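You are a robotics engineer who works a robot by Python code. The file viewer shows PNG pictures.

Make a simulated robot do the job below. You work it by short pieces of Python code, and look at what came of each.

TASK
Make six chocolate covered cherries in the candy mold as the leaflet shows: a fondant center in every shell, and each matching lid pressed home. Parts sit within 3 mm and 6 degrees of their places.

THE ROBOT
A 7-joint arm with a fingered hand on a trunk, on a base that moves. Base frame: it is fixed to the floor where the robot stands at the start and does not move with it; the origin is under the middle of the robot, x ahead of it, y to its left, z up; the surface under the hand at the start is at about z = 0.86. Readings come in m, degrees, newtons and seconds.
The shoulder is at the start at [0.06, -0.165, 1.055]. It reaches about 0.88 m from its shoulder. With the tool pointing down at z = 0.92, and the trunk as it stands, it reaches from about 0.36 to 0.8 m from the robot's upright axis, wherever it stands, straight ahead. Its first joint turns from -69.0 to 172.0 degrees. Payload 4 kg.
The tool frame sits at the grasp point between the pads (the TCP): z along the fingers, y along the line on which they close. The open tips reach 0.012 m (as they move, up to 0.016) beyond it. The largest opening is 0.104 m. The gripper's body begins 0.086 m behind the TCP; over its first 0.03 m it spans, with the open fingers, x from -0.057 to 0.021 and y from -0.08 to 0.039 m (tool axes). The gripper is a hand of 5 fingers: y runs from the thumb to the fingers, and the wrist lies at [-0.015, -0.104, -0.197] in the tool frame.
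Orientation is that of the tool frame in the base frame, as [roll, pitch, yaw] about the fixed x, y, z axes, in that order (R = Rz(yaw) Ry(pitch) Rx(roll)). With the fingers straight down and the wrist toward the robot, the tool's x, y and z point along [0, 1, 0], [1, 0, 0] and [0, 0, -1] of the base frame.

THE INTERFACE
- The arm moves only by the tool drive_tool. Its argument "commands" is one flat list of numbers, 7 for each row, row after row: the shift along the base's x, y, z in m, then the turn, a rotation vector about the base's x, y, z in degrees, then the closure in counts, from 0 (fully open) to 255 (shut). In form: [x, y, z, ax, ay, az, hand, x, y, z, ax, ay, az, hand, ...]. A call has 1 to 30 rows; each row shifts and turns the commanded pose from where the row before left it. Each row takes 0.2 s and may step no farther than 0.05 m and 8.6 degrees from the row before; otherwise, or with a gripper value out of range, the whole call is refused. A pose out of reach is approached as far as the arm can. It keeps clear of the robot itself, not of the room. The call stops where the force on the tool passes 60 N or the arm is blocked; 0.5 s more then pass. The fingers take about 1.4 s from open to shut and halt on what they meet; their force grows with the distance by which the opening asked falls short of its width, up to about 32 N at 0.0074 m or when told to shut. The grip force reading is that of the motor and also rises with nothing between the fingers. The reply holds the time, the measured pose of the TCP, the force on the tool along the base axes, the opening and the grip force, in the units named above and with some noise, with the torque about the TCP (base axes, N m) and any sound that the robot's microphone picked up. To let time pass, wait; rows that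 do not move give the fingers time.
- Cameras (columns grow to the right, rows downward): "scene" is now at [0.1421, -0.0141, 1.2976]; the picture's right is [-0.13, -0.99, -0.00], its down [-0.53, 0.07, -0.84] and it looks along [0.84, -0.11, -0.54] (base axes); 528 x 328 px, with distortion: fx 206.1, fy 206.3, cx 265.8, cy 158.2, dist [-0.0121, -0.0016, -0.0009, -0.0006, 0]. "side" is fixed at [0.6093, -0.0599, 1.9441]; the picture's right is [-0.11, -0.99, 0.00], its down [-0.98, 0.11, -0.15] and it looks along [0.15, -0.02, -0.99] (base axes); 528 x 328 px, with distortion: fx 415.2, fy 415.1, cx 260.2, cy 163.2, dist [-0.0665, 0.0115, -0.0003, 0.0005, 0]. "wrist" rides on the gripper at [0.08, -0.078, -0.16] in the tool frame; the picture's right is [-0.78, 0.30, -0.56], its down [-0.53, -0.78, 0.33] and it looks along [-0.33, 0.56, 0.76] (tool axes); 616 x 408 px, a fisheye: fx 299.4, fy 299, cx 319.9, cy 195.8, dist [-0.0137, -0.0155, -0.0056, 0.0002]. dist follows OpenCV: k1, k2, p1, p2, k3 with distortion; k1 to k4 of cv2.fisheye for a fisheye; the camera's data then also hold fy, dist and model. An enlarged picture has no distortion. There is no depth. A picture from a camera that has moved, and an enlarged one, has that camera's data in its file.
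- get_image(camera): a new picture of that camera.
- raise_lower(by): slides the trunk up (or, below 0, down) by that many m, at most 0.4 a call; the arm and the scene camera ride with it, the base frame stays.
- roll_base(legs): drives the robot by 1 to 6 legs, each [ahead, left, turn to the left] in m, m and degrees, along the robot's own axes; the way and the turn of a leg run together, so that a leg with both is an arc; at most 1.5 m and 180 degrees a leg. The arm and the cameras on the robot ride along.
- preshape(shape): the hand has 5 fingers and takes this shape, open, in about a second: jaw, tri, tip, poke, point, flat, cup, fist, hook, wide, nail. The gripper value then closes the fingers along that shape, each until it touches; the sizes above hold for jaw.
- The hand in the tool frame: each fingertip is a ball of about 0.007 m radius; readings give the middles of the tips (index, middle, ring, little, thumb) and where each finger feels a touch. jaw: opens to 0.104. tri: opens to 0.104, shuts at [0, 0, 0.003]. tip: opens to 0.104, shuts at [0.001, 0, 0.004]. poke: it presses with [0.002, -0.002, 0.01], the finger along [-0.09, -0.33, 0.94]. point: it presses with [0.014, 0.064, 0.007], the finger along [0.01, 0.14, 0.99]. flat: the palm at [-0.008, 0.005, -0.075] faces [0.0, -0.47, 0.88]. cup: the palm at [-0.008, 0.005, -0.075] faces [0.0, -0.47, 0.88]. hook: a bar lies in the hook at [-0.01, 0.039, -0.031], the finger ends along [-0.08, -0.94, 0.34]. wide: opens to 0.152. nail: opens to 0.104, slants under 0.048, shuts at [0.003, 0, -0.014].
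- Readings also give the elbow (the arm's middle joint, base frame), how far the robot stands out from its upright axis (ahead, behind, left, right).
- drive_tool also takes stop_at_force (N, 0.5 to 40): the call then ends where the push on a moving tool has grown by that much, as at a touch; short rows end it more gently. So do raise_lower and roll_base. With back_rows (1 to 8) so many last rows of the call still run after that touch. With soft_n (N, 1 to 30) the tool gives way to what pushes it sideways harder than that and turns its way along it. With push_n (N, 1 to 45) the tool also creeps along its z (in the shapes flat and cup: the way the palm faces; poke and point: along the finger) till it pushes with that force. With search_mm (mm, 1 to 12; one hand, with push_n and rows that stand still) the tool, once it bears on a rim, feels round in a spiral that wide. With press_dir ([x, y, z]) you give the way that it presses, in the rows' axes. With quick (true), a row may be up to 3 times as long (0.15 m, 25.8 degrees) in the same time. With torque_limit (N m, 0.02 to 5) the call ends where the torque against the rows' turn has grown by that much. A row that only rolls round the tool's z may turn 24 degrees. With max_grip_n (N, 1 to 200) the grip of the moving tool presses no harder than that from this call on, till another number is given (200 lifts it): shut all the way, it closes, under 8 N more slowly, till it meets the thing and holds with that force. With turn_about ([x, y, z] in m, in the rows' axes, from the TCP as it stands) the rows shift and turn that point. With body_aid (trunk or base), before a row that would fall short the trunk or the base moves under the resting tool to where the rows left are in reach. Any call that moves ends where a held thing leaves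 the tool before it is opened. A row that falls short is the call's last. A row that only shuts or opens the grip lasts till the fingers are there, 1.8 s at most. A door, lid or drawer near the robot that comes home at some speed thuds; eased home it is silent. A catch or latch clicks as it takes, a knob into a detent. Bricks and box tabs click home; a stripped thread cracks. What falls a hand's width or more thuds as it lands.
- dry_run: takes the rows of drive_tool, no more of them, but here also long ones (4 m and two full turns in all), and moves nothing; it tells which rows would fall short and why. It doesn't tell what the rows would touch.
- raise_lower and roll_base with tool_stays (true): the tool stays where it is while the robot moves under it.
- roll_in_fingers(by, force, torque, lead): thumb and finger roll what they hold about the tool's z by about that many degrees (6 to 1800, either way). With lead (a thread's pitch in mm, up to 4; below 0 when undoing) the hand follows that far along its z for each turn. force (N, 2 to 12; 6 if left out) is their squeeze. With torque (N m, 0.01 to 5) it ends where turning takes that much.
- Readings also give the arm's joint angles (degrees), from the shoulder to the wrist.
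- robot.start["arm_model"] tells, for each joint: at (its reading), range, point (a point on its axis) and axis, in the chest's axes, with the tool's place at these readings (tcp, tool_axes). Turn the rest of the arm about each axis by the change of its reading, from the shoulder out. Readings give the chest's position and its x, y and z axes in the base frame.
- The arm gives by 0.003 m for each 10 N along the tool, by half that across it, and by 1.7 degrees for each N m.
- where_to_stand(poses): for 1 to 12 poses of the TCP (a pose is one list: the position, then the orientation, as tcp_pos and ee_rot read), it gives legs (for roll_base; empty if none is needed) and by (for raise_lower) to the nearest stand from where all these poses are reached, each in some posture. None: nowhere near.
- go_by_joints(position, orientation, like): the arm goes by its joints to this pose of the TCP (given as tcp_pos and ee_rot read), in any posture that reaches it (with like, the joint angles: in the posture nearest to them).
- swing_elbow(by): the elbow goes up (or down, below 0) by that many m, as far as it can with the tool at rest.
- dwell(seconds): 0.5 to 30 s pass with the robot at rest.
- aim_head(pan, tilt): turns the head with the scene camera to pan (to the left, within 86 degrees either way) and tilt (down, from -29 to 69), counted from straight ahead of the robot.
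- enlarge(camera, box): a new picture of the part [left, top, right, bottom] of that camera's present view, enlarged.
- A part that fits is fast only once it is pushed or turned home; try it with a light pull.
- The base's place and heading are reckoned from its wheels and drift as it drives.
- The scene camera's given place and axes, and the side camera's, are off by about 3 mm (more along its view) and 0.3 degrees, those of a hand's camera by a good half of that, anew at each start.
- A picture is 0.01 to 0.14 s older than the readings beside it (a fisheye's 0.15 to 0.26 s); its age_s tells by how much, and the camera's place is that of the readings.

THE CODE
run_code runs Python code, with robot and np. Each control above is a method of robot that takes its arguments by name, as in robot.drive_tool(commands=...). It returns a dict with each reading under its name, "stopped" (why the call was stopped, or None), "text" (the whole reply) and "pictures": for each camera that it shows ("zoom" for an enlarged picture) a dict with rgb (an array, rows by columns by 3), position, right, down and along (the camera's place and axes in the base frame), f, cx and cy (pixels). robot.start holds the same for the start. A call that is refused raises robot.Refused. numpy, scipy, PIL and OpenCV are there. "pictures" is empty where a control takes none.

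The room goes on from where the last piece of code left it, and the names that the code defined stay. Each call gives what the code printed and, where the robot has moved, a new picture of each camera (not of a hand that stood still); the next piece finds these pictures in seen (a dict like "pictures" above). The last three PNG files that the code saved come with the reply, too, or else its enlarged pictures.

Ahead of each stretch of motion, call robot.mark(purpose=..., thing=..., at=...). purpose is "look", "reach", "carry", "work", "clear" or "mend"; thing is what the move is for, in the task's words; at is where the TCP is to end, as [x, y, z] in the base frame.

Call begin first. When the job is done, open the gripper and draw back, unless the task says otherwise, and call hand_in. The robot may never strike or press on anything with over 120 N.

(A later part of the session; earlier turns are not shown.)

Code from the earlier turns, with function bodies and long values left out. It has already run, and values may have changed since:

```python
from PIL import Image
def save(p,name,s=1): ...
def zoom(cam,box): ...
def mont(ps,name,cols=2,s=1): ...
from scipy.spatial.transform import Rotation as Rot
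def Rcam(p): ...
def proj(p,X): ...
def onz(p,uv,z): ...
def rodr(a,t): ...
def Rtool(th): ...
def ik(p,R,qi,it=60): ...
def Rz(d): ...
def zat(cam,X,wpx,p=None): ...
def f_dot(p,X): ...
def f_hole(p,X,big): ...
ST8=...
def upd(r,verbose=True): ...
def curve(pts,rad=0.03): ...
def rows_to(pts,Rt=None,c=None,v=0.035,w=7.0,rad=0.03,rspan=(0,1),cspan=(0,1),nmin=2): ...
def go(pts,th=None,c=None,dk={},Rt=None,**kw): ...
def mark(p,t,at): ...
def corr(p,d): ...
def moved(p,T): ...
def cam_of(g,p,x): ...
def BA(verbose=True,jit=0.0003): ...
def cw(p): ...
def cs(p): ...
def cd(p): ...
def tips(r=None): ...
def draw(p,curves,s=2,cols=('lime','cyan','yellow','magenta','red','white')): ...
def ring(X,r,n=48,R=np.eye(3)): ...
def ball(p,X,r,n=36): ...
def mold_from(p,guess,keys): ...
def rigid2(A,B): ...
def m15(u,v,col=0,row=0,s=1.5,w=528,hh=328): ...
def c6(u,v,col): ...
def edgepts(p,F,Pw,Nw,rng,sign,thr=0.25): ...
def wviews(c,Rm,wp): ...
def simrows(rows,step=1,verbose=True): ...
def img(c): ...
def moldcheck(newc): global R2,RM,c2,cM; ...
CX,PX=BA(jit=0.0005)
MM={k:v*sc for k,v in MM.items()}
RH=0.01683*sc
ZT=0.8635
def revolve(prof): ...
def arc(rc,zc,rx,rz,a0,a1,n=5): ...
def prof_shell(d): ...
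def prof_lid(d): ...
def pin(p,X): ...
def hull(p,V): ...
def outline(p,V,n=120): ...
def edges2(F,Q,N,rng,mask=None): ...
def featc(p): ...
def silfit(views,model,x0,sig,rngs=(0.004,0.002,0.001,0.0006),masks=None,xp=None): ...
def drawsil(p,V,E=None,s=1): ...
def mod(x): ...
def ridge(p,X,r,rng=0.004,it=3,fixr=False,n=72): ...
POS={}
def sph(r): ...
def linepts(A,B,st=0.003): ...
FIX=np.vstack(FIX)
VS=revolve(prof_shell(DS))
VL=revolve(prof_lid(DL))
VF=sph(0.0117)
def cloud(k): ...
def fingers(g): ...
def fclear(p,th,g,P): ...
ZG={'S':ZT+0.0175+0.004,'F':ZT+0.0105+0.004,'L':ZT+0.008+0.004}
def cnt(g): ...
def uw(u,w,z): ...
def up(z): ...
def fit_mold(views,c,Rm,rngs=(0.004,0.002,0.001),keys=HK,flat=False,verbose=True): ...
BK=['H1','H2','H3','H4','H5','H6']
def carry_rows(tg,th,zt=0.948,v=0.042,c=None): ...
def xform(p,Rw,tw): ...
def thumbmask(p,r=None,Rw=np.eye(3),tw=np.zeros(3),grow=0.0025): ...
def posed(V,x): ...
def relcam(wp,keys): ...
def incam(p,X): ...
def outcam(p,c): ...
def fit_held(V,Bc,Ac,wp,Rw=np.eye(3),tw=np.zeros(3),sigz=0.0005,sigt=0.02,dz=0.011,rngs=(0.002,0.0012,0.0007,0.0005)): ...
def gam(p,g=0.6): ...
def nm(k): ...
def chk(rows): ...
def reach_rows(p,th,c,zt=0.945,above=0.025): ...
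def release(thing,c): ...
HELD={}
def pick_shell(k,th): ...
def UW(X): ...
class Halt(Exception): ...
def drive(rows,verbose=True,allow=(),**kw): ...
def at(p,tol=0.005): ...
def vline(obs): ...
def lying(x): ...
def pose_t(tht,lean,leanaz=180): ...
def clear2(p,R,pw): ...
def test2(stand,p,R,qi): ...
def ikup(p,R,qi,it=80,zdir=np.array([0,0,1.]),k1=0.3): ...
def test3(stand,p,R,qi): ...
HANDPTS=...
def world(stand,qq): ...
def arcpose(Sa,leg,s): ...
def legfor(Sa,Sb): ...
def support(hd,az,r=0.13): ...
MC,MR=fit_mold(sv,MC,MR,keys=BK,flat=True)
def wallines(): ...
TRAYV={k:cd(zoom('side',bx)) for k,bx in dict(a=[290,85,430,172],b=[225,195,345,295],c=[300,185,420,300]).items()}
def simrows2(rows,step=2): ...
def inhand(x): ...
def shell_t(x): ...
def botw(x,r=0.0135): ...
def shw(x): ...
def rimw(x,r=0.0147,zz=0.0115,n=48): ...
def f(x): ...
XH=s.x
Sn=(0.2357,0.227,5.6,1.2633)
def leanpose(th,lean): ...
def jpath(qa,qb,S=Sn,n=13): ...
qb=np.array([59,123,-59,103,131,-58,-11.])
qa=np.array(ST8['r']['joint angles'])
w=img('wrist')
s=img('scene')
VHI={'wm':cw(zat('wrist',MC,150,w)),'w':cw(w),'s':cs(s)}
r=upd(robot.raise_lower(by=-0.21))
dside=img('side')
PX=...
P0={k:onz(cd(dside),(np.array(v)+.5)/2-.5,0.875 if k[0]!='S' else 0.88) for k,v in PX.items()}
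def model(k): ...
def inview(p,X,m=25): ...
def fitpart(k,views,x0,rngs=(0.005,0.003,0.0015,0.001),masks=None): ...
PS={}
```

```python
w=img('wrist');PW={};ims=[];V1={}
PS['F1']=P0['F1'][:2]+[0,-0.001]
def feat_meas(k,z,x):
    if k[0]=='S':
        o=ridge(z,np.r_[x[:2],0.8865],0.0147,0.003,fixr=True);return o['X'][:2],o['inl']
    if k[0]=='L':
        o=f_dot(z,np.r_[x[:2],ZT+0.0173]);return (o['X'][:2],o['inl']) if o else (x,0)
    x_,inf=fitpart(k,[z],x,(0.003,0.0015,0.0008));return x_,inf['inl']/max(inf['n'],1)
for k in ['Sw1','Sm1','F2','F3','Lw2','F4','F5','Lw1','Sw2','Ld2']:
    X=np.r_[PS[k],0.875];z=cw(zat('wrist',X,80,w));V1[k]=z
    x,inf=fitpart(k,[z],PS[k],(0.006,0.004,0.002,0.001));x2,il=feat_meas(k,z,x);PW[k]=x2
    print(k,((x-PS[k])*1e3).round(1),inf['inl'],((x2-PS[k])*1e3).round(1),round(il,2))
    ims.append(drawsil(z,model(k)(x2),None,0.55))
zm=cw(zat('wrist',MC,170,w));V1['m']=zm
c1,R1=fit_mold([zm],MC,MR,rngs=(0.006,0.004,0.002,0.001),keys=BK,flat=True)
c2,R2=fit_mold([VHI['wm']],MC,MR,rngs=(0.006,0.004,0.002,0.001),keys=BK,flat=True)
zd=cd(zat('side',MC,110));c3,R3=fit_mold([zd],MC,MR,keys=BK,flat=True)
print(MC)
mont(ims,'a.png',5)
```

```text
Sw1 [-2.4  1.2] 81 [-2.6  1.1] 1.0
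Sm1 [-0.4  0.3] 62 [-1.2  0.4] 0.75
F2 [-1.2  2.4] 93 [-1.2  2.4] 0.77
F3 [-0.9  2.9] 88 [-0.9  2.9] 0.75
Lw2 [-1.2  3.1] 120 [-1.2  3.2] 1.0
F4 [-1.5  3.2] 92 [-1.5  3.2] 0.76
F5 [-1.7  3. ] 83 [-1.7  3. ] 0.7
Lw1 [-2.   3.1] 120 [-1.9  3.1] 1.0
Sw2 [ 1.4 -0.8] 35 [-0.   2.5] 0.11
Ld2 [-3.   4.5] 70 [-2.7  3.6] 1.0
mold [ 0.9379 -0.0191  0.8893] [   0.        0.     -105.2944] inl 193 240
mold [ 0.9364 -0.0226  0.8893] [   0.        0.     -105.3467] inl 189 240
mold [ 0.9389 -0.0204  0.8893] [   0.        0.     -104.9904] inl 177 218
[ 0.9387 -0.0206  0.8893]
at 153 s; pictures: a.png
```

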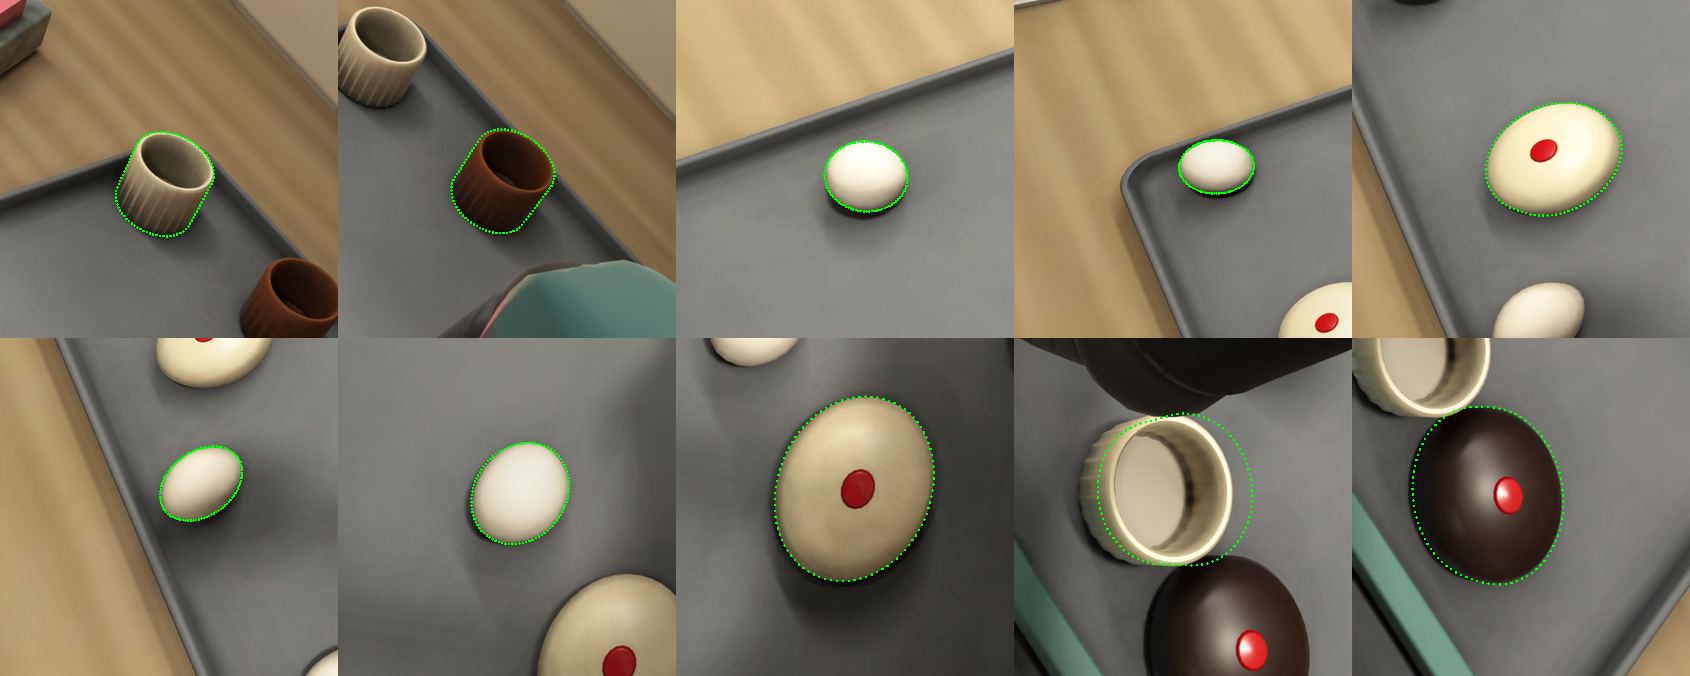

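```python
o=ridge(V1['Sw2'],np.r_[PW['Sw2']+[-0.001,0.004],0.8865],0.0147,0.004,fixr=True);print(o['X'],o['inl']);PW['Sw2']=o['X'][:2]
ks=['Sw1','F2','F3','Lw2','F4','F5','Lw1','Ld2']
Rm2,t2,an2,e2=rigid2([PS[k] for k in ks]+[c3[:2]],[PW[k] for k in ks]+[c1[:2]]);print(an2,e2)
OLDPOS=dict(POS)
for k in PS:
    xy=PW[k] if k in PW else Rm2@PS[k]+t2
    POS[k]=np.r_[xy,OLDPOS[k][2] if k[0]!='F' else ZT+0.0113]
    print(k,POS[k].round(4),((POS[k]-OLDPOS[k])[:2]*1e3).round(1))
del POS['Sd1']
MC=np.r_[c1[:2],0.8893];MR=R1;HP={k:MC+MR@MM[k] for k in MM};print(HP)
CX0=CX.copy()
def cd(p):
    o=moved(corr(p,CX[0:6]),CX[18:21]);R3=np.eye(3);R3[:2,:2]=Rm2
    return xform(o,R3,np.r_[t2,0])
print(type(FIX),np.shape(FIX))
ks=[k for k in OLDPOS if k not in('Sd1','Sw2')]
Rt2,tt2,an3,e3=rigid2([OLDPOS[k] for k in ks],[POS[k] for k in ks]);print(an3,e3)
FIX0=np.array(FIX).copy()
FIX=FIX0.copy();FIX[:,:2]=FIX0[:,:2]@Rt2.T+tt2
dz=cd(zoom('side',[220,85,440,320]))
Image.fromarray(draw(dz,[FIX[::3]],1.5)).save('a.png')
Image.fromarray(draw(cw(w),[FIX[::3]],2)).save('b.png')
```

```text
[ 0.5787 -0.3011  0.8865] 0.8472222222222222
-0.2985619275717705 0.0005797164702334712
Sw1 [ 0.9154 -0.2193  0.887 ] [-17.9 -13.9]
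Sm1 [ 0.8816 -0.2811  0.887 ] [-17.8 -13.9]
Ld1 [ 0.8323 -0.348   0.8806] [-19.1 -14.7]
Lm1 [ 0.7604 -0.4039  0.8803] [-19.2 -14.5]
Sm2 [ 0.7349 -0.4657  0.887 ] [-18.3 -14.4]
Lm2 [ 0.6351 -0.3224  0.8806] [-18.1 -13.9]
Sw2 [ 0.5787 -0.3011  0.887 ] [-37.1 -37.9]
Ld2 [ 0.5542 -0.3309  0.881 ] [-18.1 -14.3]
Sd2 [ 0.4694 -0.2759  0.887 ] [-16.9 -11.2]
Lw1 [ 0.5173 -0.2258  0.8808] [-18.5 -14.6]
F5 [ 0.5429 -0.1859  0.8748] [-17.9 -14. ]
F6 [ 0.4625 -0.195   0.8748] [-17.5 -13.6]
F4 [ 0.5016 -0.1183  0.8748] [-17.7 -13.8]
Lw2 [ 0.5458 -0.0882  0.8808] [-17.8 -13.7]
F2 [ 0.6438 -0.0572  0.8748] [-19.1 -15.4]
F3 [ 0.5855 -0.006   0.8748] [-17.6 -13.7]
F1 [ 0.6914 -0.4227  0.8748] [-19.3 -15.4]
{'h1': array([ 0.9124, -0.1126,  0.8893]), 'h2': array([0.9635, 0.0745, 0.8893]), 'H1': array([ 0.9511, -0.0807,  0.8893]), 'H2': array([ 0.8952, -0.0654,  0.8893]), 'H3': array([ 0.9659, -0.0267,  0.8893]), 'H4': array([ 0.91  , -0.0114,  0.8893]), 'H5': array([0.9806, 0.0273, 0.8893]), 'H6': array([0.9248, 0.0426, 0.8893])}
<class 'numpy.ndarray'> (814, 3)
-0.13208848429525077 0.002498970321447913
at 153 s; pictures: a.png, b.png
```

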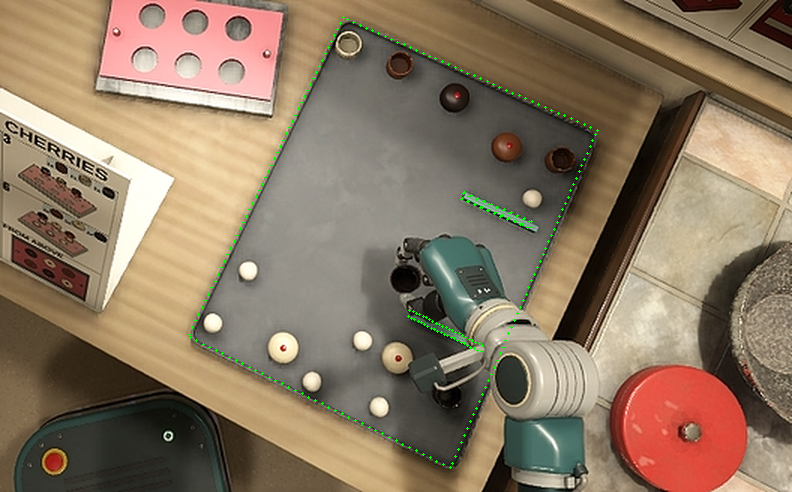

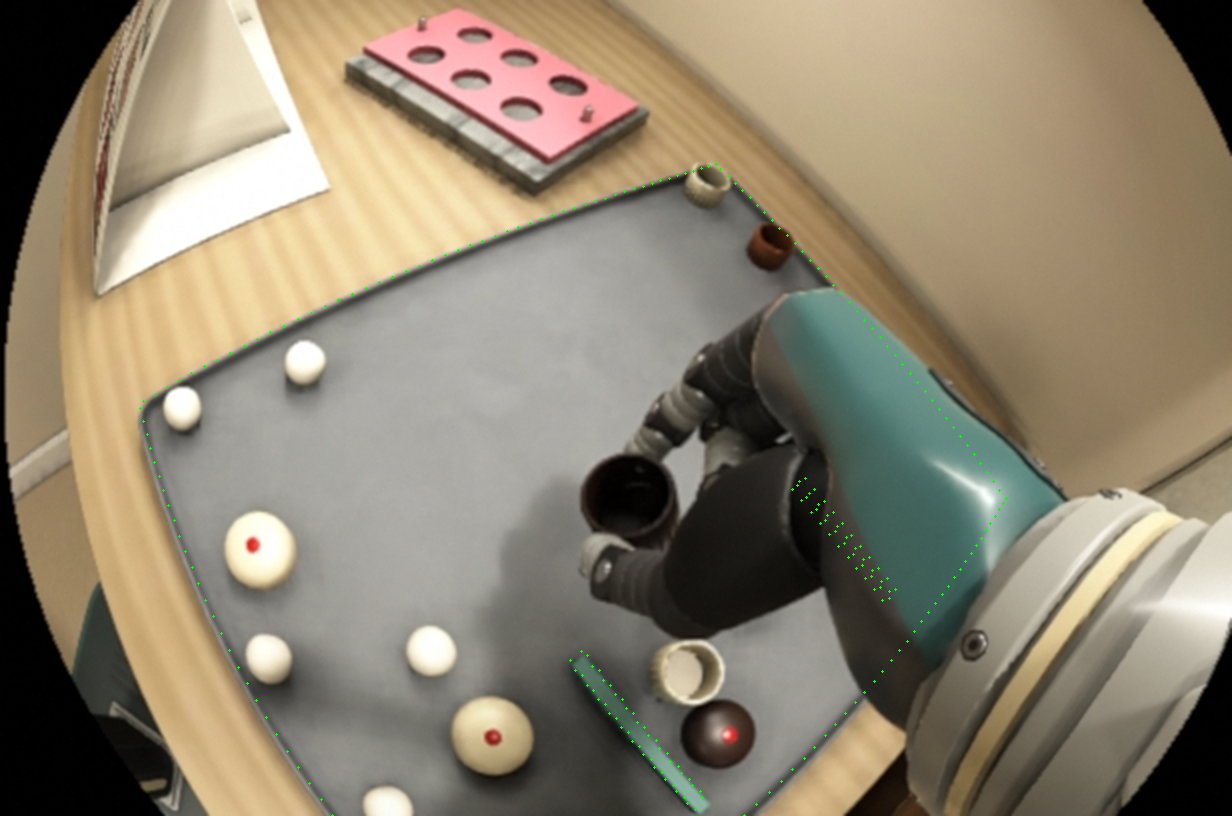

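```python
cH,RmH=shell_t(XH)
Rs=leanpose(0,39);a_=Rs@RmH[:,2];Rs=rodr(np.array([0,1.,0]),-np.arctan2(a_[0],a_[2])*0.8)@Rs;print(Rs@RmH[:,2])
Vw=((VS-[0,0,0.0115])@RmH.T+cH)@Rs.T;zl=Vw[:,2].min();print(zl,(HANDPTS@Rs.T)[:,2].min(),(Rs@np.array([-0.051,0.016,-0.04]))[2])
PD=np.array([0.785,-0.165,ZT-zl])
rows=rows_to([[PD[0]-0.02,PD[1]-0.01,0.95],PD+[0,0,0.012]],Rs,255,v=0.035,rad=0.05,rspan=(0,0.8));chk(rows)
mark('mend','dark shell',PD)
drive(rows);at(PD+[0,0,0.012])
r=go([ST8['tcp']-[0,0,0.019]],v=0.004,dk=dict(stop_at_force=1.5))
print(ST8['tcp']-PD)
w=img('wrist');z=cw(zat('wrist',ST8['tcp'],130,w));save(gam(z),'a.png',1)
s=img('scene');save(gam(zat('scene',ST8['tcp'],60,s)),'b.png',1.5)
```

```text
[-0.0199  0.0546  0.9983]
-0.016768505705929058 -0.0003789771204932198 -0.002278647298250278
rows 9 {'up': 0.301, 'fore': 0.305, 'wr': 0.295, 'hand': 0.256, 'cam': 0.227, '-err': -0.0} [ 47.  87. -46.  81. 126. -58.   2.]
t 155.5 tcp [0.7833, -0.1666, 0.8918] rot [-174.0, -38.7, 86.0] F [-0.5, 0.4, 0.5] gap 0.0276 gf 6.1 q [47.9, 88.1, -47.3, 81.2, 125.9, -57.9, 2.3] el [0.3728, -0.2652, 1.045] STOP: None
   > touch: [[-0.0009, 0.0158, 0.0042], -, -, -, [-0.0007, -0.0148, 0.0032]]
   > joints allow a turn about the tool's z of: [130.0, -80.0]
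t 157.1 tcp [0.7846, -0.1658, 0.8813] rot [-174.0, -38.7, 85.9] F [1.1, -0.6, 1.2] gap 0.0278 gf 6.0 q [46.8, 88.0, -47.8, 81.2, 126.7, -56.6, 1.1] el [0.3713, -0.2648, 1.0428] STOP: stopped in row 6: the force on the tool changed by as much as was asked; the commanded pose now lies on the row's line, as far along as the tool got
   > touch: [[-0.001, 0.0158, 0.0046], -, -, -, [0.0011, -0.0148, 0.0027]]
   > joints allow a turn about the tool's z of: [140.0, -80.0]
   > stopped in row 6: the force on the tool changed by as much as was asked; the commanded pose now lies on the row's line, as far along as the tool got
[-0.0004 -0.0008  0.001 ]
at 157 s; pictures: scene, wrist, side, a.png, b.png
```

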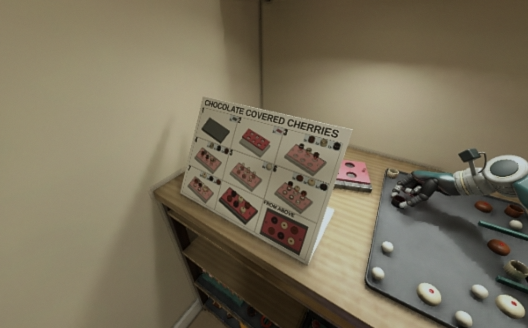

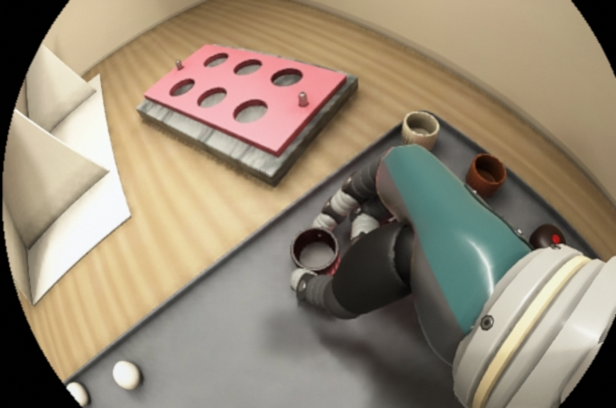

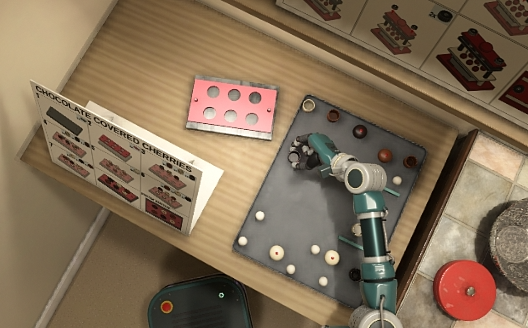

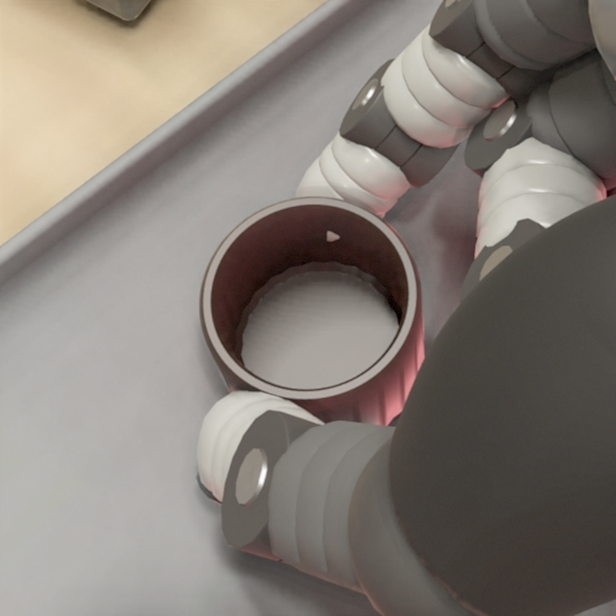

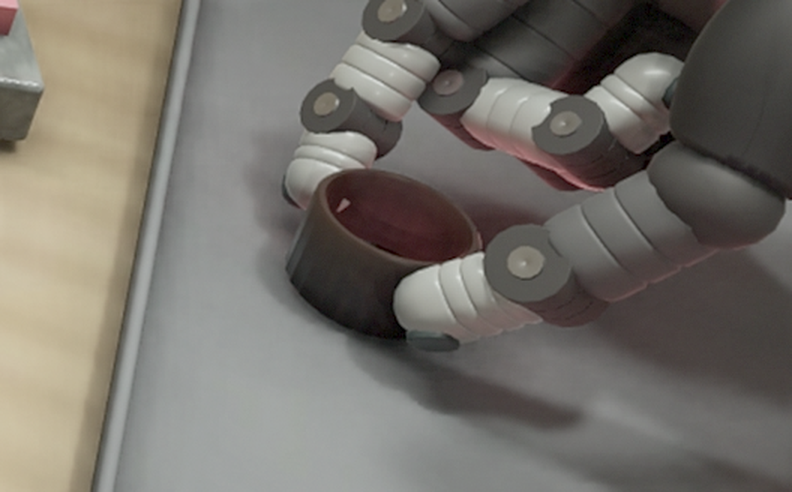

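```python
B=ST8['tcp']+ST8['R']@cH;print(B)
POS['Sd1']=np.r_[B[:2],0.887]
p=np.r_[B[:2],0.917]
mark('mend','dark shell',p)
c=cnt(0.056)
drive([[0,0,0,0,0,0,c]]*2,allow=('held thing',))
assert ST8['r']['finger_gap']>0.045
rows=rows_to([up(0.895),p],Rtool(25),c,v=0.02,w=8,rspan=(0.05,1))
drive(rows,allow=('held thing',));at(p)
upd(robot.preshape(shape='tri'));ST8['c']=0
wp=img('wrist');z=cw(zat('wrist',np.r_[B[:2],0.88],130,wp));o=ridge(z,np.r_[B[:2],0.8865],0.0147,0.004,fixr=True);print(o)
Image.fromarray(drawsil(gam(z),VS+np.r_[o['X'][:2],ZT],None,1.2)).save('a.png')
```

```text
[ 0.7847 -0.164   0.8769]
t 158.9 tcp [0.7847, -0.1658, 0.8815] rot [-174.0, -38.7, 85.9] F [-0.9, 0.2, 1.0] gap 0.0556 gf 0.0 q [46.8, 88.0, -47.8, 81.2, 126.6, -56.6, 1.2] el [0.3713, -0.2648, 1.0428] STOP: None
   > mean force: [0.05, -0.17, 0.45]
   > joints allow a turn about the tool's z of: [140.0, -80.0]
t 161.2 tcp [0.7853, -0.1642, 0.9187] rot [-179.7, 0.0, 115.2] F [1.1, 0.7, -0.3] gap 0.0556 gf 0.0 q [56.1, 84.4, -41.8, 92.7, 95.5, -68.7, -13.6] el [0.3897, -0.2617, 1.04] STOP: None
   > joints allow a turn about the tool's z of: [100.0, -80.0]
t 162.1 tcp [0.7853, -0.164, 0.9184] rot [-179.7, -0.1, 115.2] F [0.2, -0.4, -0.2] gap 0.0944 gf 0.1 q [56.1, 84.4, -41.9, 92.7, 95.6, -68.6, -13.6] el [0.3897, -0.2617, 1.04] STOP: None
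{'X': array([ 0.7865, -0.1653,  0.8865]), 'r': 0.0147, 'inl': 0.375, 'uv': array([363.171 , 286.4941])}
at 162 s; pictures: scene, wrist, side, a.png
```

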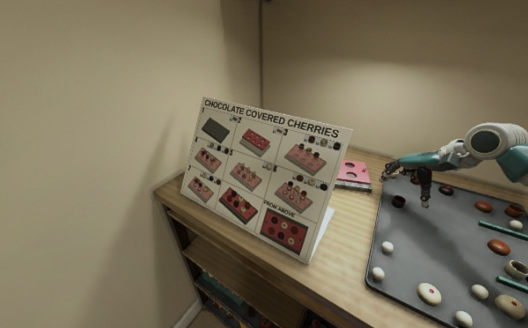

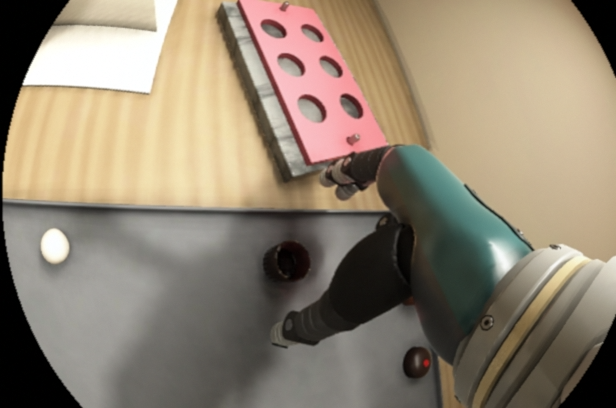

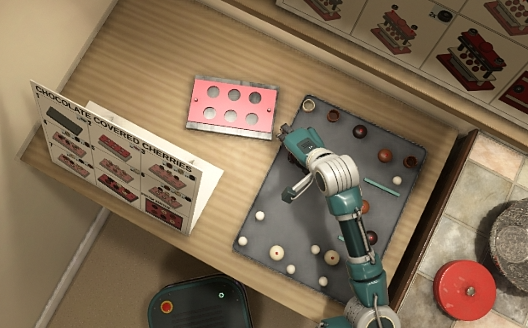

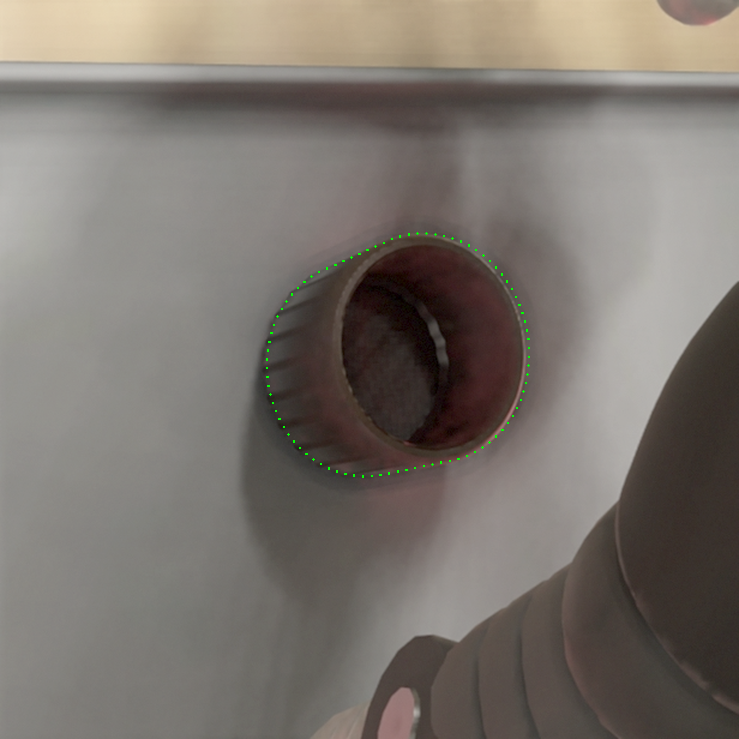

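```python
def grip_shell(k,th,xy,cg=0.044):
    g=np.r_[xy[:2],ZG['S']]-Rtool(th)@np.array([0.001,0.0005,0])
    go([g],th=th,c=cnt(cg),v=0.013,cspan=(0,0.5));at(g,0.004)
    r=drive([[0,0,0,0,0,0,255]]*3,max_grip_n=6)
    assert 0.024<r['finger_gap']<0.036,'grip'
    wp=img('wrist');z=cw(zat('wrist',g,130,wp));B=np.r_[(ST8['tcp']+ST8['R']@np.array([0.0015,0.001,0]))[:2],ZT]
    x,inf=silfit([z],lambda x:[VS+[x[0],x[1],ZT]],B[:2],[.003,.003],rngs=(0.003,0.0015,0.0008),masks=[thumbmask(z)])
    o=ridge(z,np.r_[x,0.8865],0.0147,0.002,fixr=True);print('sil-ridge',(x-o['X'][:2])*1e3,inf['inl'],inf['n'],o['inl'])
    B[:2]=o['X'][:2] if o['inl']>0.5 else x
    HELD.update(k=k,Bc=incam(z,B),Ac=Rcam(z).T@np.array([0,0,1.]),inh=(B-ST8['tcp'])@ST8['R']);print('in hand',HELD['inh']*1e3)
    return drawsil(gam(z),VS+B,None,1)
def hover_shell(H,th,hov=0.004):
    tg=HP[H]+[0,0,hov]-Rtool(th)@HELD['inh'];rows=carry_rows(tg,th);chk(rows)
    mark('carry',nm(HELD['k']),tg-[0,0,hov+0.0083]);drive(rows);at(tg)
    return meas_shell(H)
def meas_shell(H,keys=None):
    wp=img('wrist');Rw,tw=relcam(wp,keys or FREE);x,zs,inf=fit_held(VS,HELD['Bc'],HELD['Ac'],wp,Rw,tw)
    HELD['err']=HP[H][:2]-x[:2];HELD['x']=x;print('err mm',HELD['err']*1e3,'height',(x[2]-0.8893)*1e3)
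    q=dict(gam(zs));q['rgb']=drawsil(q,posed(VS,x),inf['E'][0],1)
    return draw(q,[ring(HP[H],RH)],1,cols=('cyan',))
FREE=['H1','H2','H3','H4','H6']
mark('reach','dark shell',np.r_[o['X'][:2],ZG['S']])
i1=grip_shell('Sd1',25,o['X'])
i2=hover_shell('H5',55)
mont([i1,i2],'a.png',2,1.3)
```

```text
t 163.7 tcp [0.7847, -0.1669, 0.8859] rot [180.0, 0.1, 114.6] F [-0.5, 0.0, 0.8] gap 0.0469 gf 0.1 q [51.9, 86.0, -43.9, 93.5, 96.4, -62.0, -14.4] el [0.3786, -0.2642, 1.0407] STOP: None
   > joints allow a turn about the tool's z of: [190.0, -90.0]
t 165.4 tcp [0.7848, -0.1668, 0.8862] rot [180.0, 0.1, 114.6] F [-0.2, -0.3, -0.1] gap 0.0251 gf 4.9 q [51.9, 86.0, -43.9, 93.5, 96.4, -62.1, -14.4] el [0.3786, -0.2642, 1.0407] STOP: None
   > mean force: [0.26, 0.04, 0.16]
   > touch: [[0.0061, 0.0135, 0.0041], [-0.0061, 0.0127, 0.0034], -, -, [0.0011, -0.0169, 0.0036]]
   > joints allow a turn about the tool's z of: [190.0, -90.0]
sil-ridge [-0.4975  0.5704] 50 98 0.4583333333333333
in hand [ 1.8452 -1.9372 22.6968]
rows 11 {'up': 0.09, 'fore': 0.067, 'wr': 0.161, 'hand': 0.168, 'cam': 0.092, '-err': -0.0} [ 84.  30. -47.  35.  81. -83. -50.]
t 168.4 tcp [0.9851, 0.0282, 0.9163] rot [-179.8, 0.0, 145.2] F [-0.1, 0.0, 0.0] gap 0.0239 gf 5.8 q [83.4, 30.4, -46.4, 35.7, 81.0, -83.2, -49.8] el [0.6217, -0.0568, 1.0335] STOP: None
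   > touch: [[0.0063, 0.0144, 0.003], [-0.007, 0.0127, 0.0041], -, -, [0.0008, -0.0165, 0.0027]]
   > joints allow a turn about the tool's z of: [140.0, -10.0]
mold [ 0.9372 -0.0208  0.8894] [  -0.1382   -0.0154 -105.1932] inl 107 120
cam shift at tcp [ 0.7286  1.6641 -0.0329]
held [0.9826 0.03   0.8942] tilt [-0.6121 -0.3115] moved [ 0.4529 -0.0784 -0.1367] 99 48
err mm [-1.9718 -2.6507] height 4.903748337886316
at 168 s; pictures: scene, wrist, side, a.png
```

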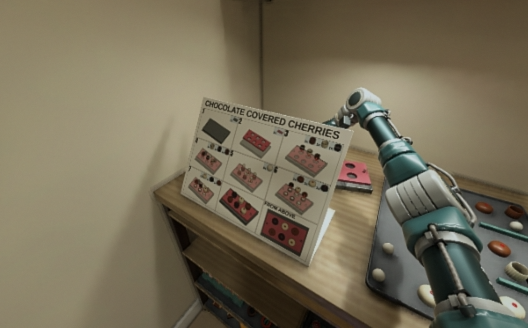

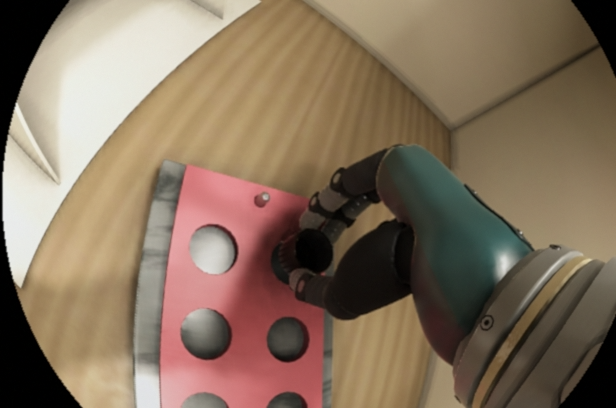

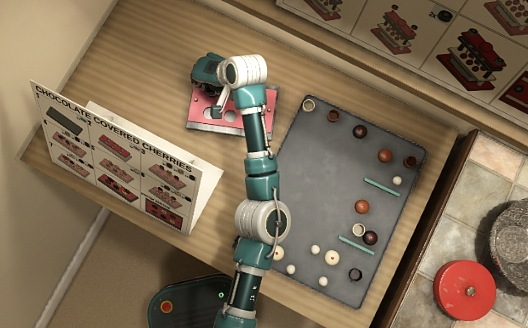

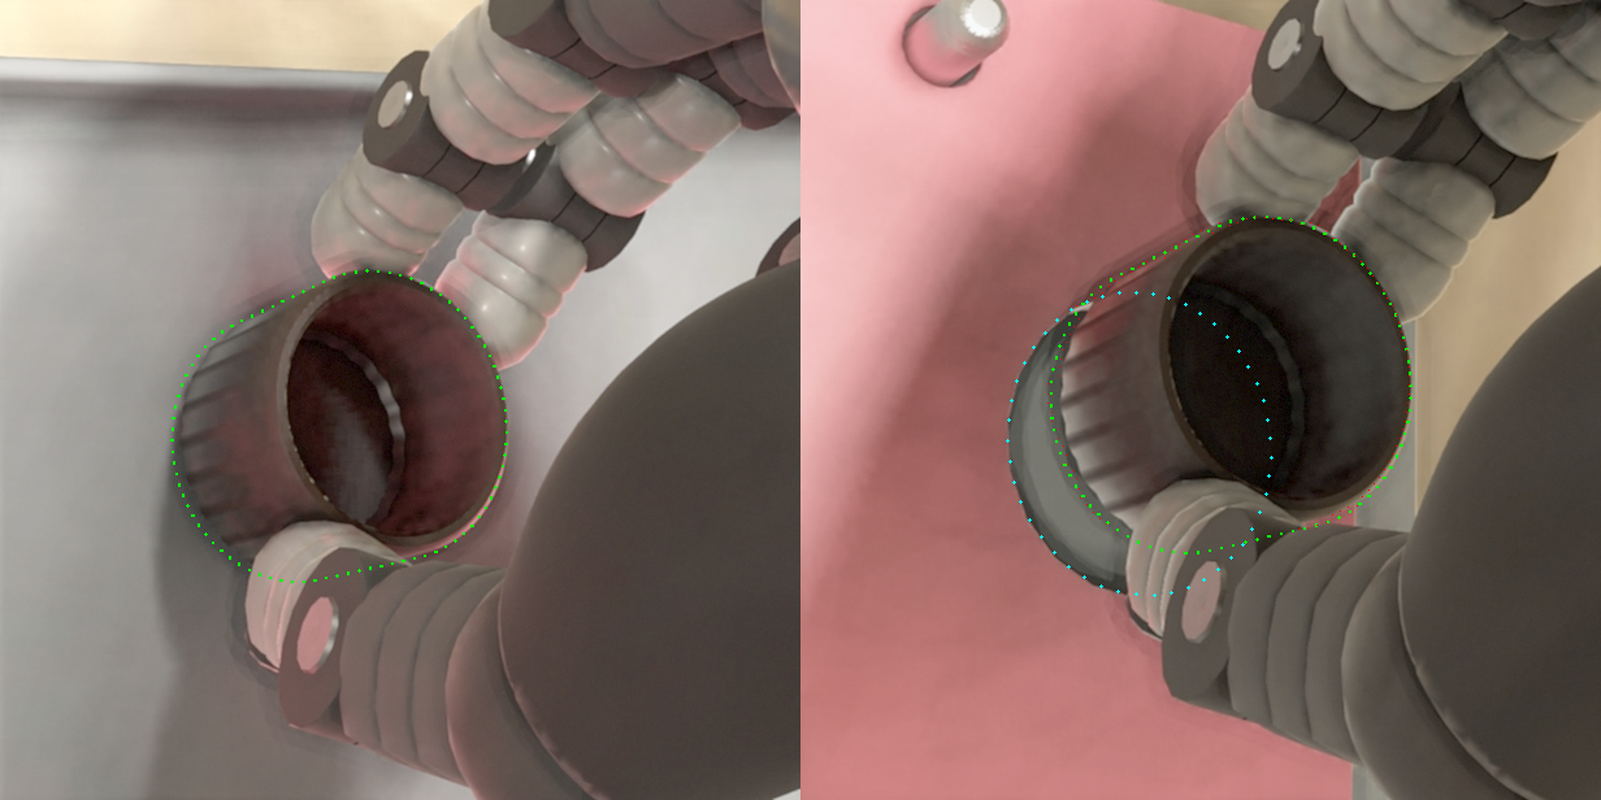

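```python
def lower_shell(extra=0.002,f=3):
    e=HELD['err'];hgt=HELD['x'][2]-0.8893;z0=ST8['tcp'][2];zs=z0-hgt-0.0083
    d1=hgt-0.002;rest=0.002+0.0083+extra
    rows=[[e[0]/2,e[1]/2,-d1/2,0,0,0,255]]*2+[[0,0,-rest/4,0,0,0,255]]*4
    r=drive(rows,stop_at_force=f);print('seat z',zs,'off',(ST8['tcp'][2]-zs)*1e3)
    return ST8['tcp'][2]-zs
off=lower_shell()
i2=meas_shell('H5');Image.fromarray(i2).resize((900,900)).save('a.png')
```

```text
t 170.4 tcp [0.9813, 0.0266, 0.9033] rot [-179.9, 0.0, 145.2] F [0.8, -0.1, 0.4] gap 0.024 gf 6.0 q [81.3, 31.4, -45.9, 37.9, 81.1, -82.4, -49.5] el [0.6188, -0.0677, 1.0247] STOP: stopped in row 6: the force on the tool changed by as much as was asked; the commanded pose now lies on the row's line, as far along as the tool got
   > touch: [[0.0055, 0.0139, 0.0041], [-0.0063, 0.0131, 0.0034], -, -, [0.0011, -0.0155, 0.0031]]
   > joints allow a turn about the tool's z of: [140.0, -10.0]
   > stopped in row 6: the force on the tool changed by as much as was asked; the commanded pose now lies on the row's line, as far along as the tool got
seat z 0.9030962516621137 off 0.2037483378862781
mold [ 0.9379 -0.021   0.8899] [  -0.1685    0.0965 -105.1445] inl 103 120
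cam shift at tcp [ 0.118   1.8077 -0.6366]
held [0.9801 0.0275 0.8816] tilt [-0.7667 -0.1894] moved [ 0.5775 -0.2074 -0.0691] 80 68
err mm [ 0.5093 -0.1443] height -7.72278252258185
at 170 s; pictures: scene, wrist, side, a.png
```

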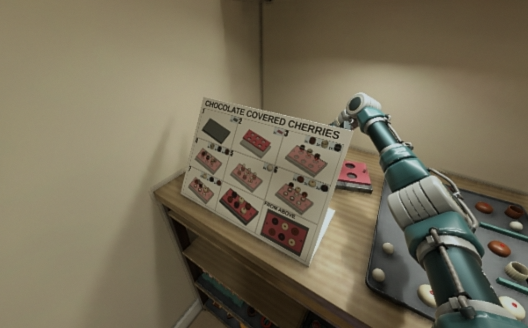

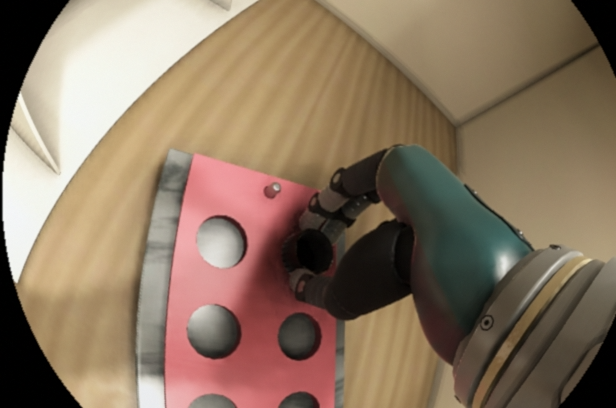

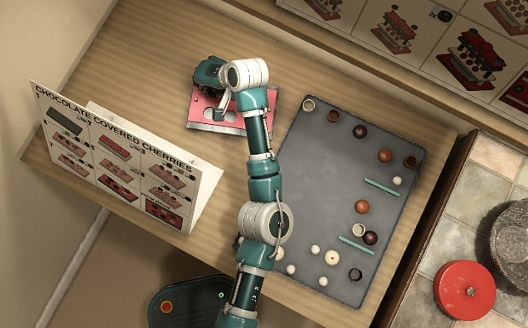

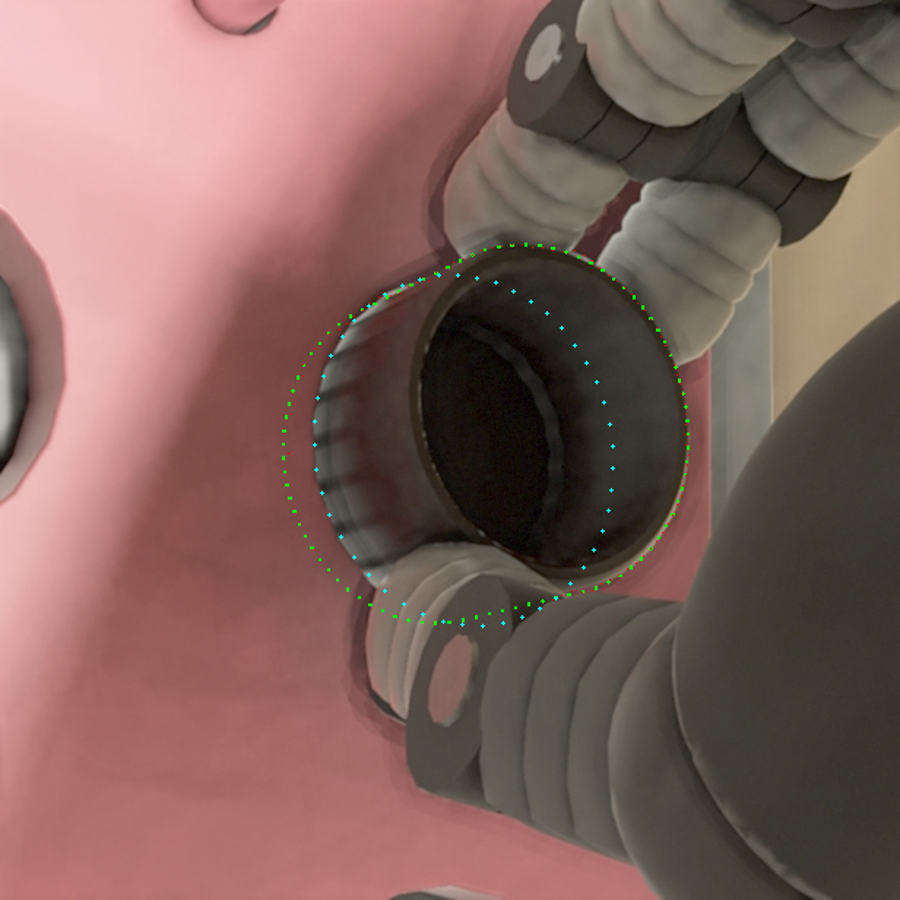

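```python
print(ZG)
POS.pop('Sd1',None)
CH=np.array(ST8['r']['chest position']);RCH=np.array(ST8['r']['chest axes']).T
def table(k,g,zg,gone=(),ths=range(-60,76,15)):
    P=np.vstack([FIX]+[cloud(j) for j in POS if j!=k and j not in gone]);p=np.r_[POS[k][:2],zg];P=P[np.linalg.norm(P[:,:2]-p[:2],axis=1)<0.12];out=[]
    for th in ths:
        qq,e,pts=ik(RCH.T@(p-CH),RCH.T@Rtool(th),[60,90,-50,95,100,-65,-15],it=14);c=clear2(p,Rtool(th),pts@RCH.T+CH)
        out.append('%d:%.0f/%.0f%s'%(th,fclear(p,th,g,P)*1e3,min(c[j] for j in('up','fore','wr','hand','cam','wallB'))*1e3,'!' if e>1e-3 else ''))
    print(k,' '.join(out))
for k in ['Sw1','Sm1','Sm2','Sd2','Sw2']: table(k,0.044,ZG['S'])
```

```text
{'S': 0.8862, 'F': 0.878, 'L': 0.8755000000000001}
Sw1 -60:3/89 -45:3/91 -30:3/88 -15:3/85 0:3/77 15:4/74 30:2/74 45:3/74 60:3/70! 75:3/53!
Sm1 -60:2/81 -45:2/84 -30:2/81 -15:2/77 0:2/70 15:3/66 30:5/66 45:10/67! 60:10/63! 75:7/46!
Sm2 -60:5/97 -45:5/99 -30:8/96 -15:13/93 0:7/85 15:4/82 30:2/82! 45:2/82! 60:2/78! 75:2/61!
Sd2 -60:17/275 -45:23/294! -30:22/300! -15:21/300! 0:19/300 15:14/300 30:10/300 45:8/300 60:8/300 75:9/300
Sw2 -60:0/237 -45:-1/248 -30:-1/268 -15:-1/295 0:1/300 15:-0/300 30:-4/300 45:-6/300 60:-6/281 75:-4/255
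at 170 s; pictures: none, as the robot has not moved
```

```python
def sdrive(plan,tg,**kw):
    for i in range(3):
        r=drive(plan(),allow=('held thing',),**kw)
        if not r['stopped']: break
    at(tg,0.006);return r
def let_go(thing,g,lift=0.03):
    c=cnt(g);tg=ST8['tcp']+[0,0,lift];mark('clear',thing,tg)
    r=drive([[0,0,0,0,0,0,c],[0,0,0.003,0,0,0,c],[0,0,0.008,0,0,0,c],[0,0,lift-0.011,0,0,0,c]],allow=('held thing',))
    if r['stopped']: sdrive(lambda:rows_to([tg],None,c,v=0.015),tg)
    at(tg,0.006)
def reach(k,th,g,zg,above=0.025):
    p=np.r_[POS[k][:2],zg];chk(reach_rows(p,th,cnt(g),above=above));mark('reach',nm(k),p)
    sdrive(lambda:reach_rows(p,th,cnt(g),above=above),p+[0,0,above])
def see_shell(k):
    p=np.r_[POS[k][:2],0.88];wp=img('wrist');z=cw(zat('wrist',p,130,wp))
    x,inf=silfit([z],lambda x:[VS+[x[0],x[1],ZT]],p[:2],[.004,.004],rngs=(0.004,0.002,0.001),masks=[thumbmask(z)])
    o=ridge(z,np.r_[x,0.8865],0.0147,0.002,fixr=True);xy=o['X'][:2] if o['inl']>0.5 else x
    print('seen',(x-p[:2])*1e3,(o['X'][:2]-p[:2])*1e3,inf['inl'],inf['n'],o['inl'])
    return xy,drawsil(gam(z),VS+np.r_[xy,ZT],None,1)
let_go('dark shell',0.044)
reach('Sw1',15,0.044,ZG['S'])
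xy,i1=see_shell('Sw1')
mont([i1,gam(zat('side',MC,110))['rgb']],'a.png',2,1.3)
```

```text
t 172.8 tcp [0.9826, 0.0264, 0.9329] rot [-179.9, 0.0, 145.2] F [-0.1, -0.2, -0.2] gap 0.0431 gf 0.1 q [84.8, 30.4, -45.8, 35.7, 80.4, -84.9, -49.2] el [0.624, -0.0609, 1.0397] STOP: None
   > joints allow a turn about the tool's z of: [140.0, -10.0]
rows 10 {'up': 0.09, 'fore': 0.065, 'wr': 0.165, 'hand': 0.175, 'cam': 0.099, '-err': -0.0} [ 72.  59. -42.  55.  76. -75. -22.]
t 175.3 tcp [0.9147, -0.2211, 0.9122] rot [179.9, 0.0, 105.1] F [0.5, 0.6, -0.1] gap 0.0431 gf 0.0 q [71.5, 59.4, -41.2, 55.3, 76.0, -75.6, -22.1] el [0.5155, -0.1994, 1.0104] STOP: None
   > joints allow a turn about the tool's z of: [120.0, -30.0]
seen [ 0.6162 -3.0936] [ 0.4903 -3.1392] 88 111 0.8333333333333334
at 175 s; pictures: scene, wrist, side, a.png
```

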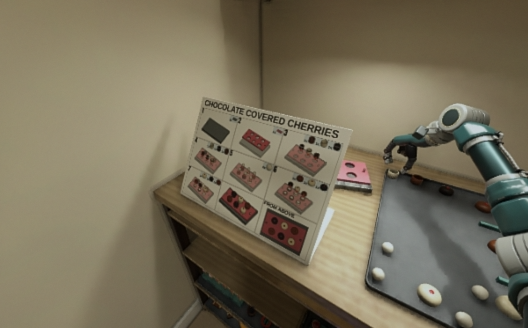

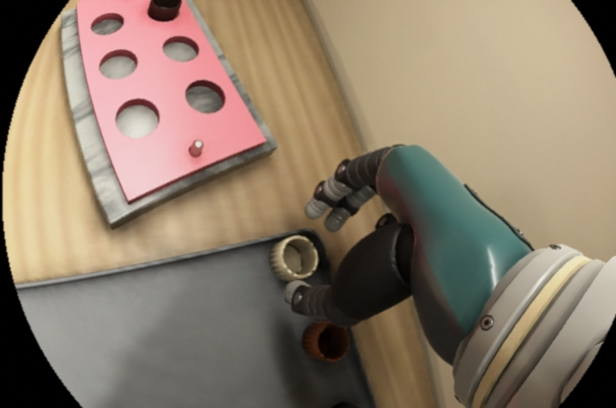

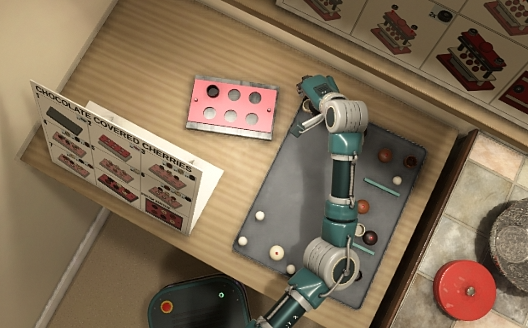

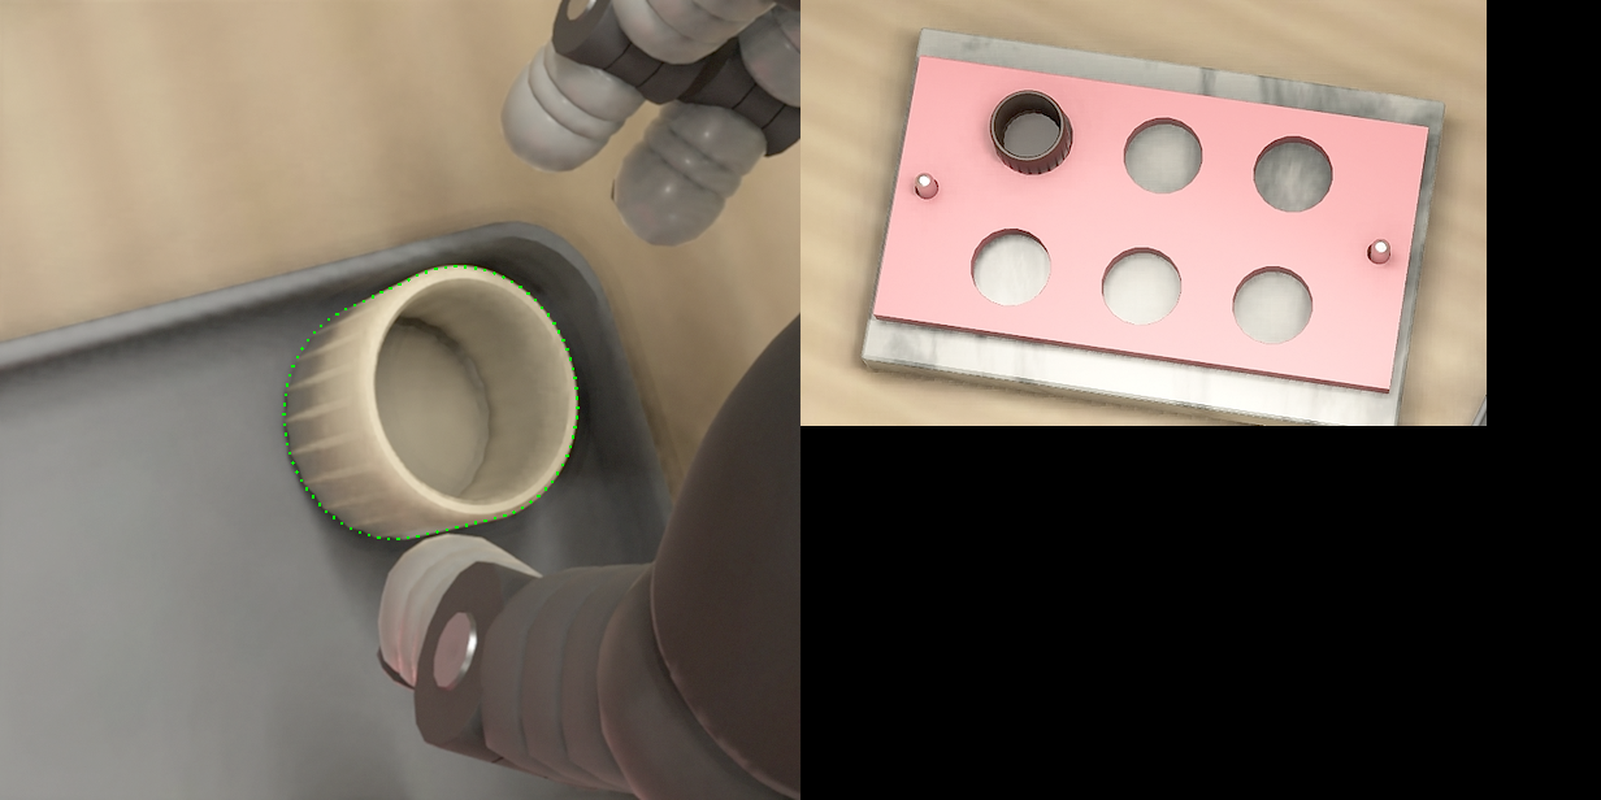

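```python
sh=np.array([0.0,-0.002,0])
for k in POS: POS[k]=POS[k]+sh
FIX=FIX+sh;MC=MC+sh;t2=t2+sh[:2];MR=Rz(-105.17);HP={k:MC+MR@MM[k] for k in MM}
i1=grip_shell('Sw1',15,xy);POS.pop('Sw1')
FREE=['H1','H2','H4','H6']
i2=hover_shell('H3',35)
mont([i1,i2],'a.png',2,1.3)
```

```text
t 176.4 tcp [0.9155, -0.2225, 0.8853] rot [179.9, 0.0, 105.1] F [0.7, 0.6, -0.6] gap 0.0431 gf 0.2 q [67.9, 59.6, -40.7, 55.3, 76.9, -72.7, -22.9] el [0.5128, -0.1992, 0.9986] STOP: None
   > joints allow a turn about the tool's z of: [120.0, -30.0]
t 178.3 tcp [0.9158, -0.2218, 0.8849] rot [179.8, 0.0, 105.1] F [1.3, 1.9, 1.0] gap 0.0274 gf 4.4 q [68.0, 59.5, -40.6, 55.1, 76.9, -72.7, -23.1] el [0.5128, -0.1992, 0.9986] STOP: None
   > mean force: [0.74, 0.67, 0.12]
   > touch: [[0.0046, 0.0243, 0.0116], [-0.0064, 0.0153, 0.0036], -, -, [0.0003, -0.0152, 0.0028]]
   > joints allow a turn about the tool's z of: [120.0, -30.0]
sil-ridge [ 0.0529 -0.0472] 72 100 0.8888888888888888
in hand [ 0.3922  0.8147 21.403 ]
rows 9 {'up': 0.163, 'fore': 0.113, 'wr': 0.147, 'hand': 0.157, 'cam': 0.094, '-err': -0.0} [ 76.  42. -45.  55.  75. -78. -25.]
t 181.0 tcp [0.9661, -0.0298, 0.9154] rot [-179.7, -0.1, 124.9] F [0.1, 0.7, -0.1] gap 0.0268 gf 6.0 q [77.0, 42.7, -46.5, 55.1, 76.2, -78.1, -25.0] el [0.5838, -0.127, 1.009] STOP: None
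   > touch: [[0.0061, 0.0151, 0.004], [-0.0064, 0.0146, 0.0037], -, -, [-0.0008, -0.0151, 0.003]]
   > joints allow a turn about the tool's z of: [130.0, -30.0]
mold [ 0.9385 -0.0212  0.8891] [   0.0117    0.1556 -105.2373] inl 144 159
cam shift at tcp [-0.502   0.2678  0.2203]
held [ 0.9657 -0.0283  0.894 ] tilt [0.6654 0.4738] moved [0.0406 0.1968 0.0908] 100 82
err mm [ 0.1864 -0.3496] height 4.706254381253272
at 181 s; pictures: scene, wrist, side, a.png
```

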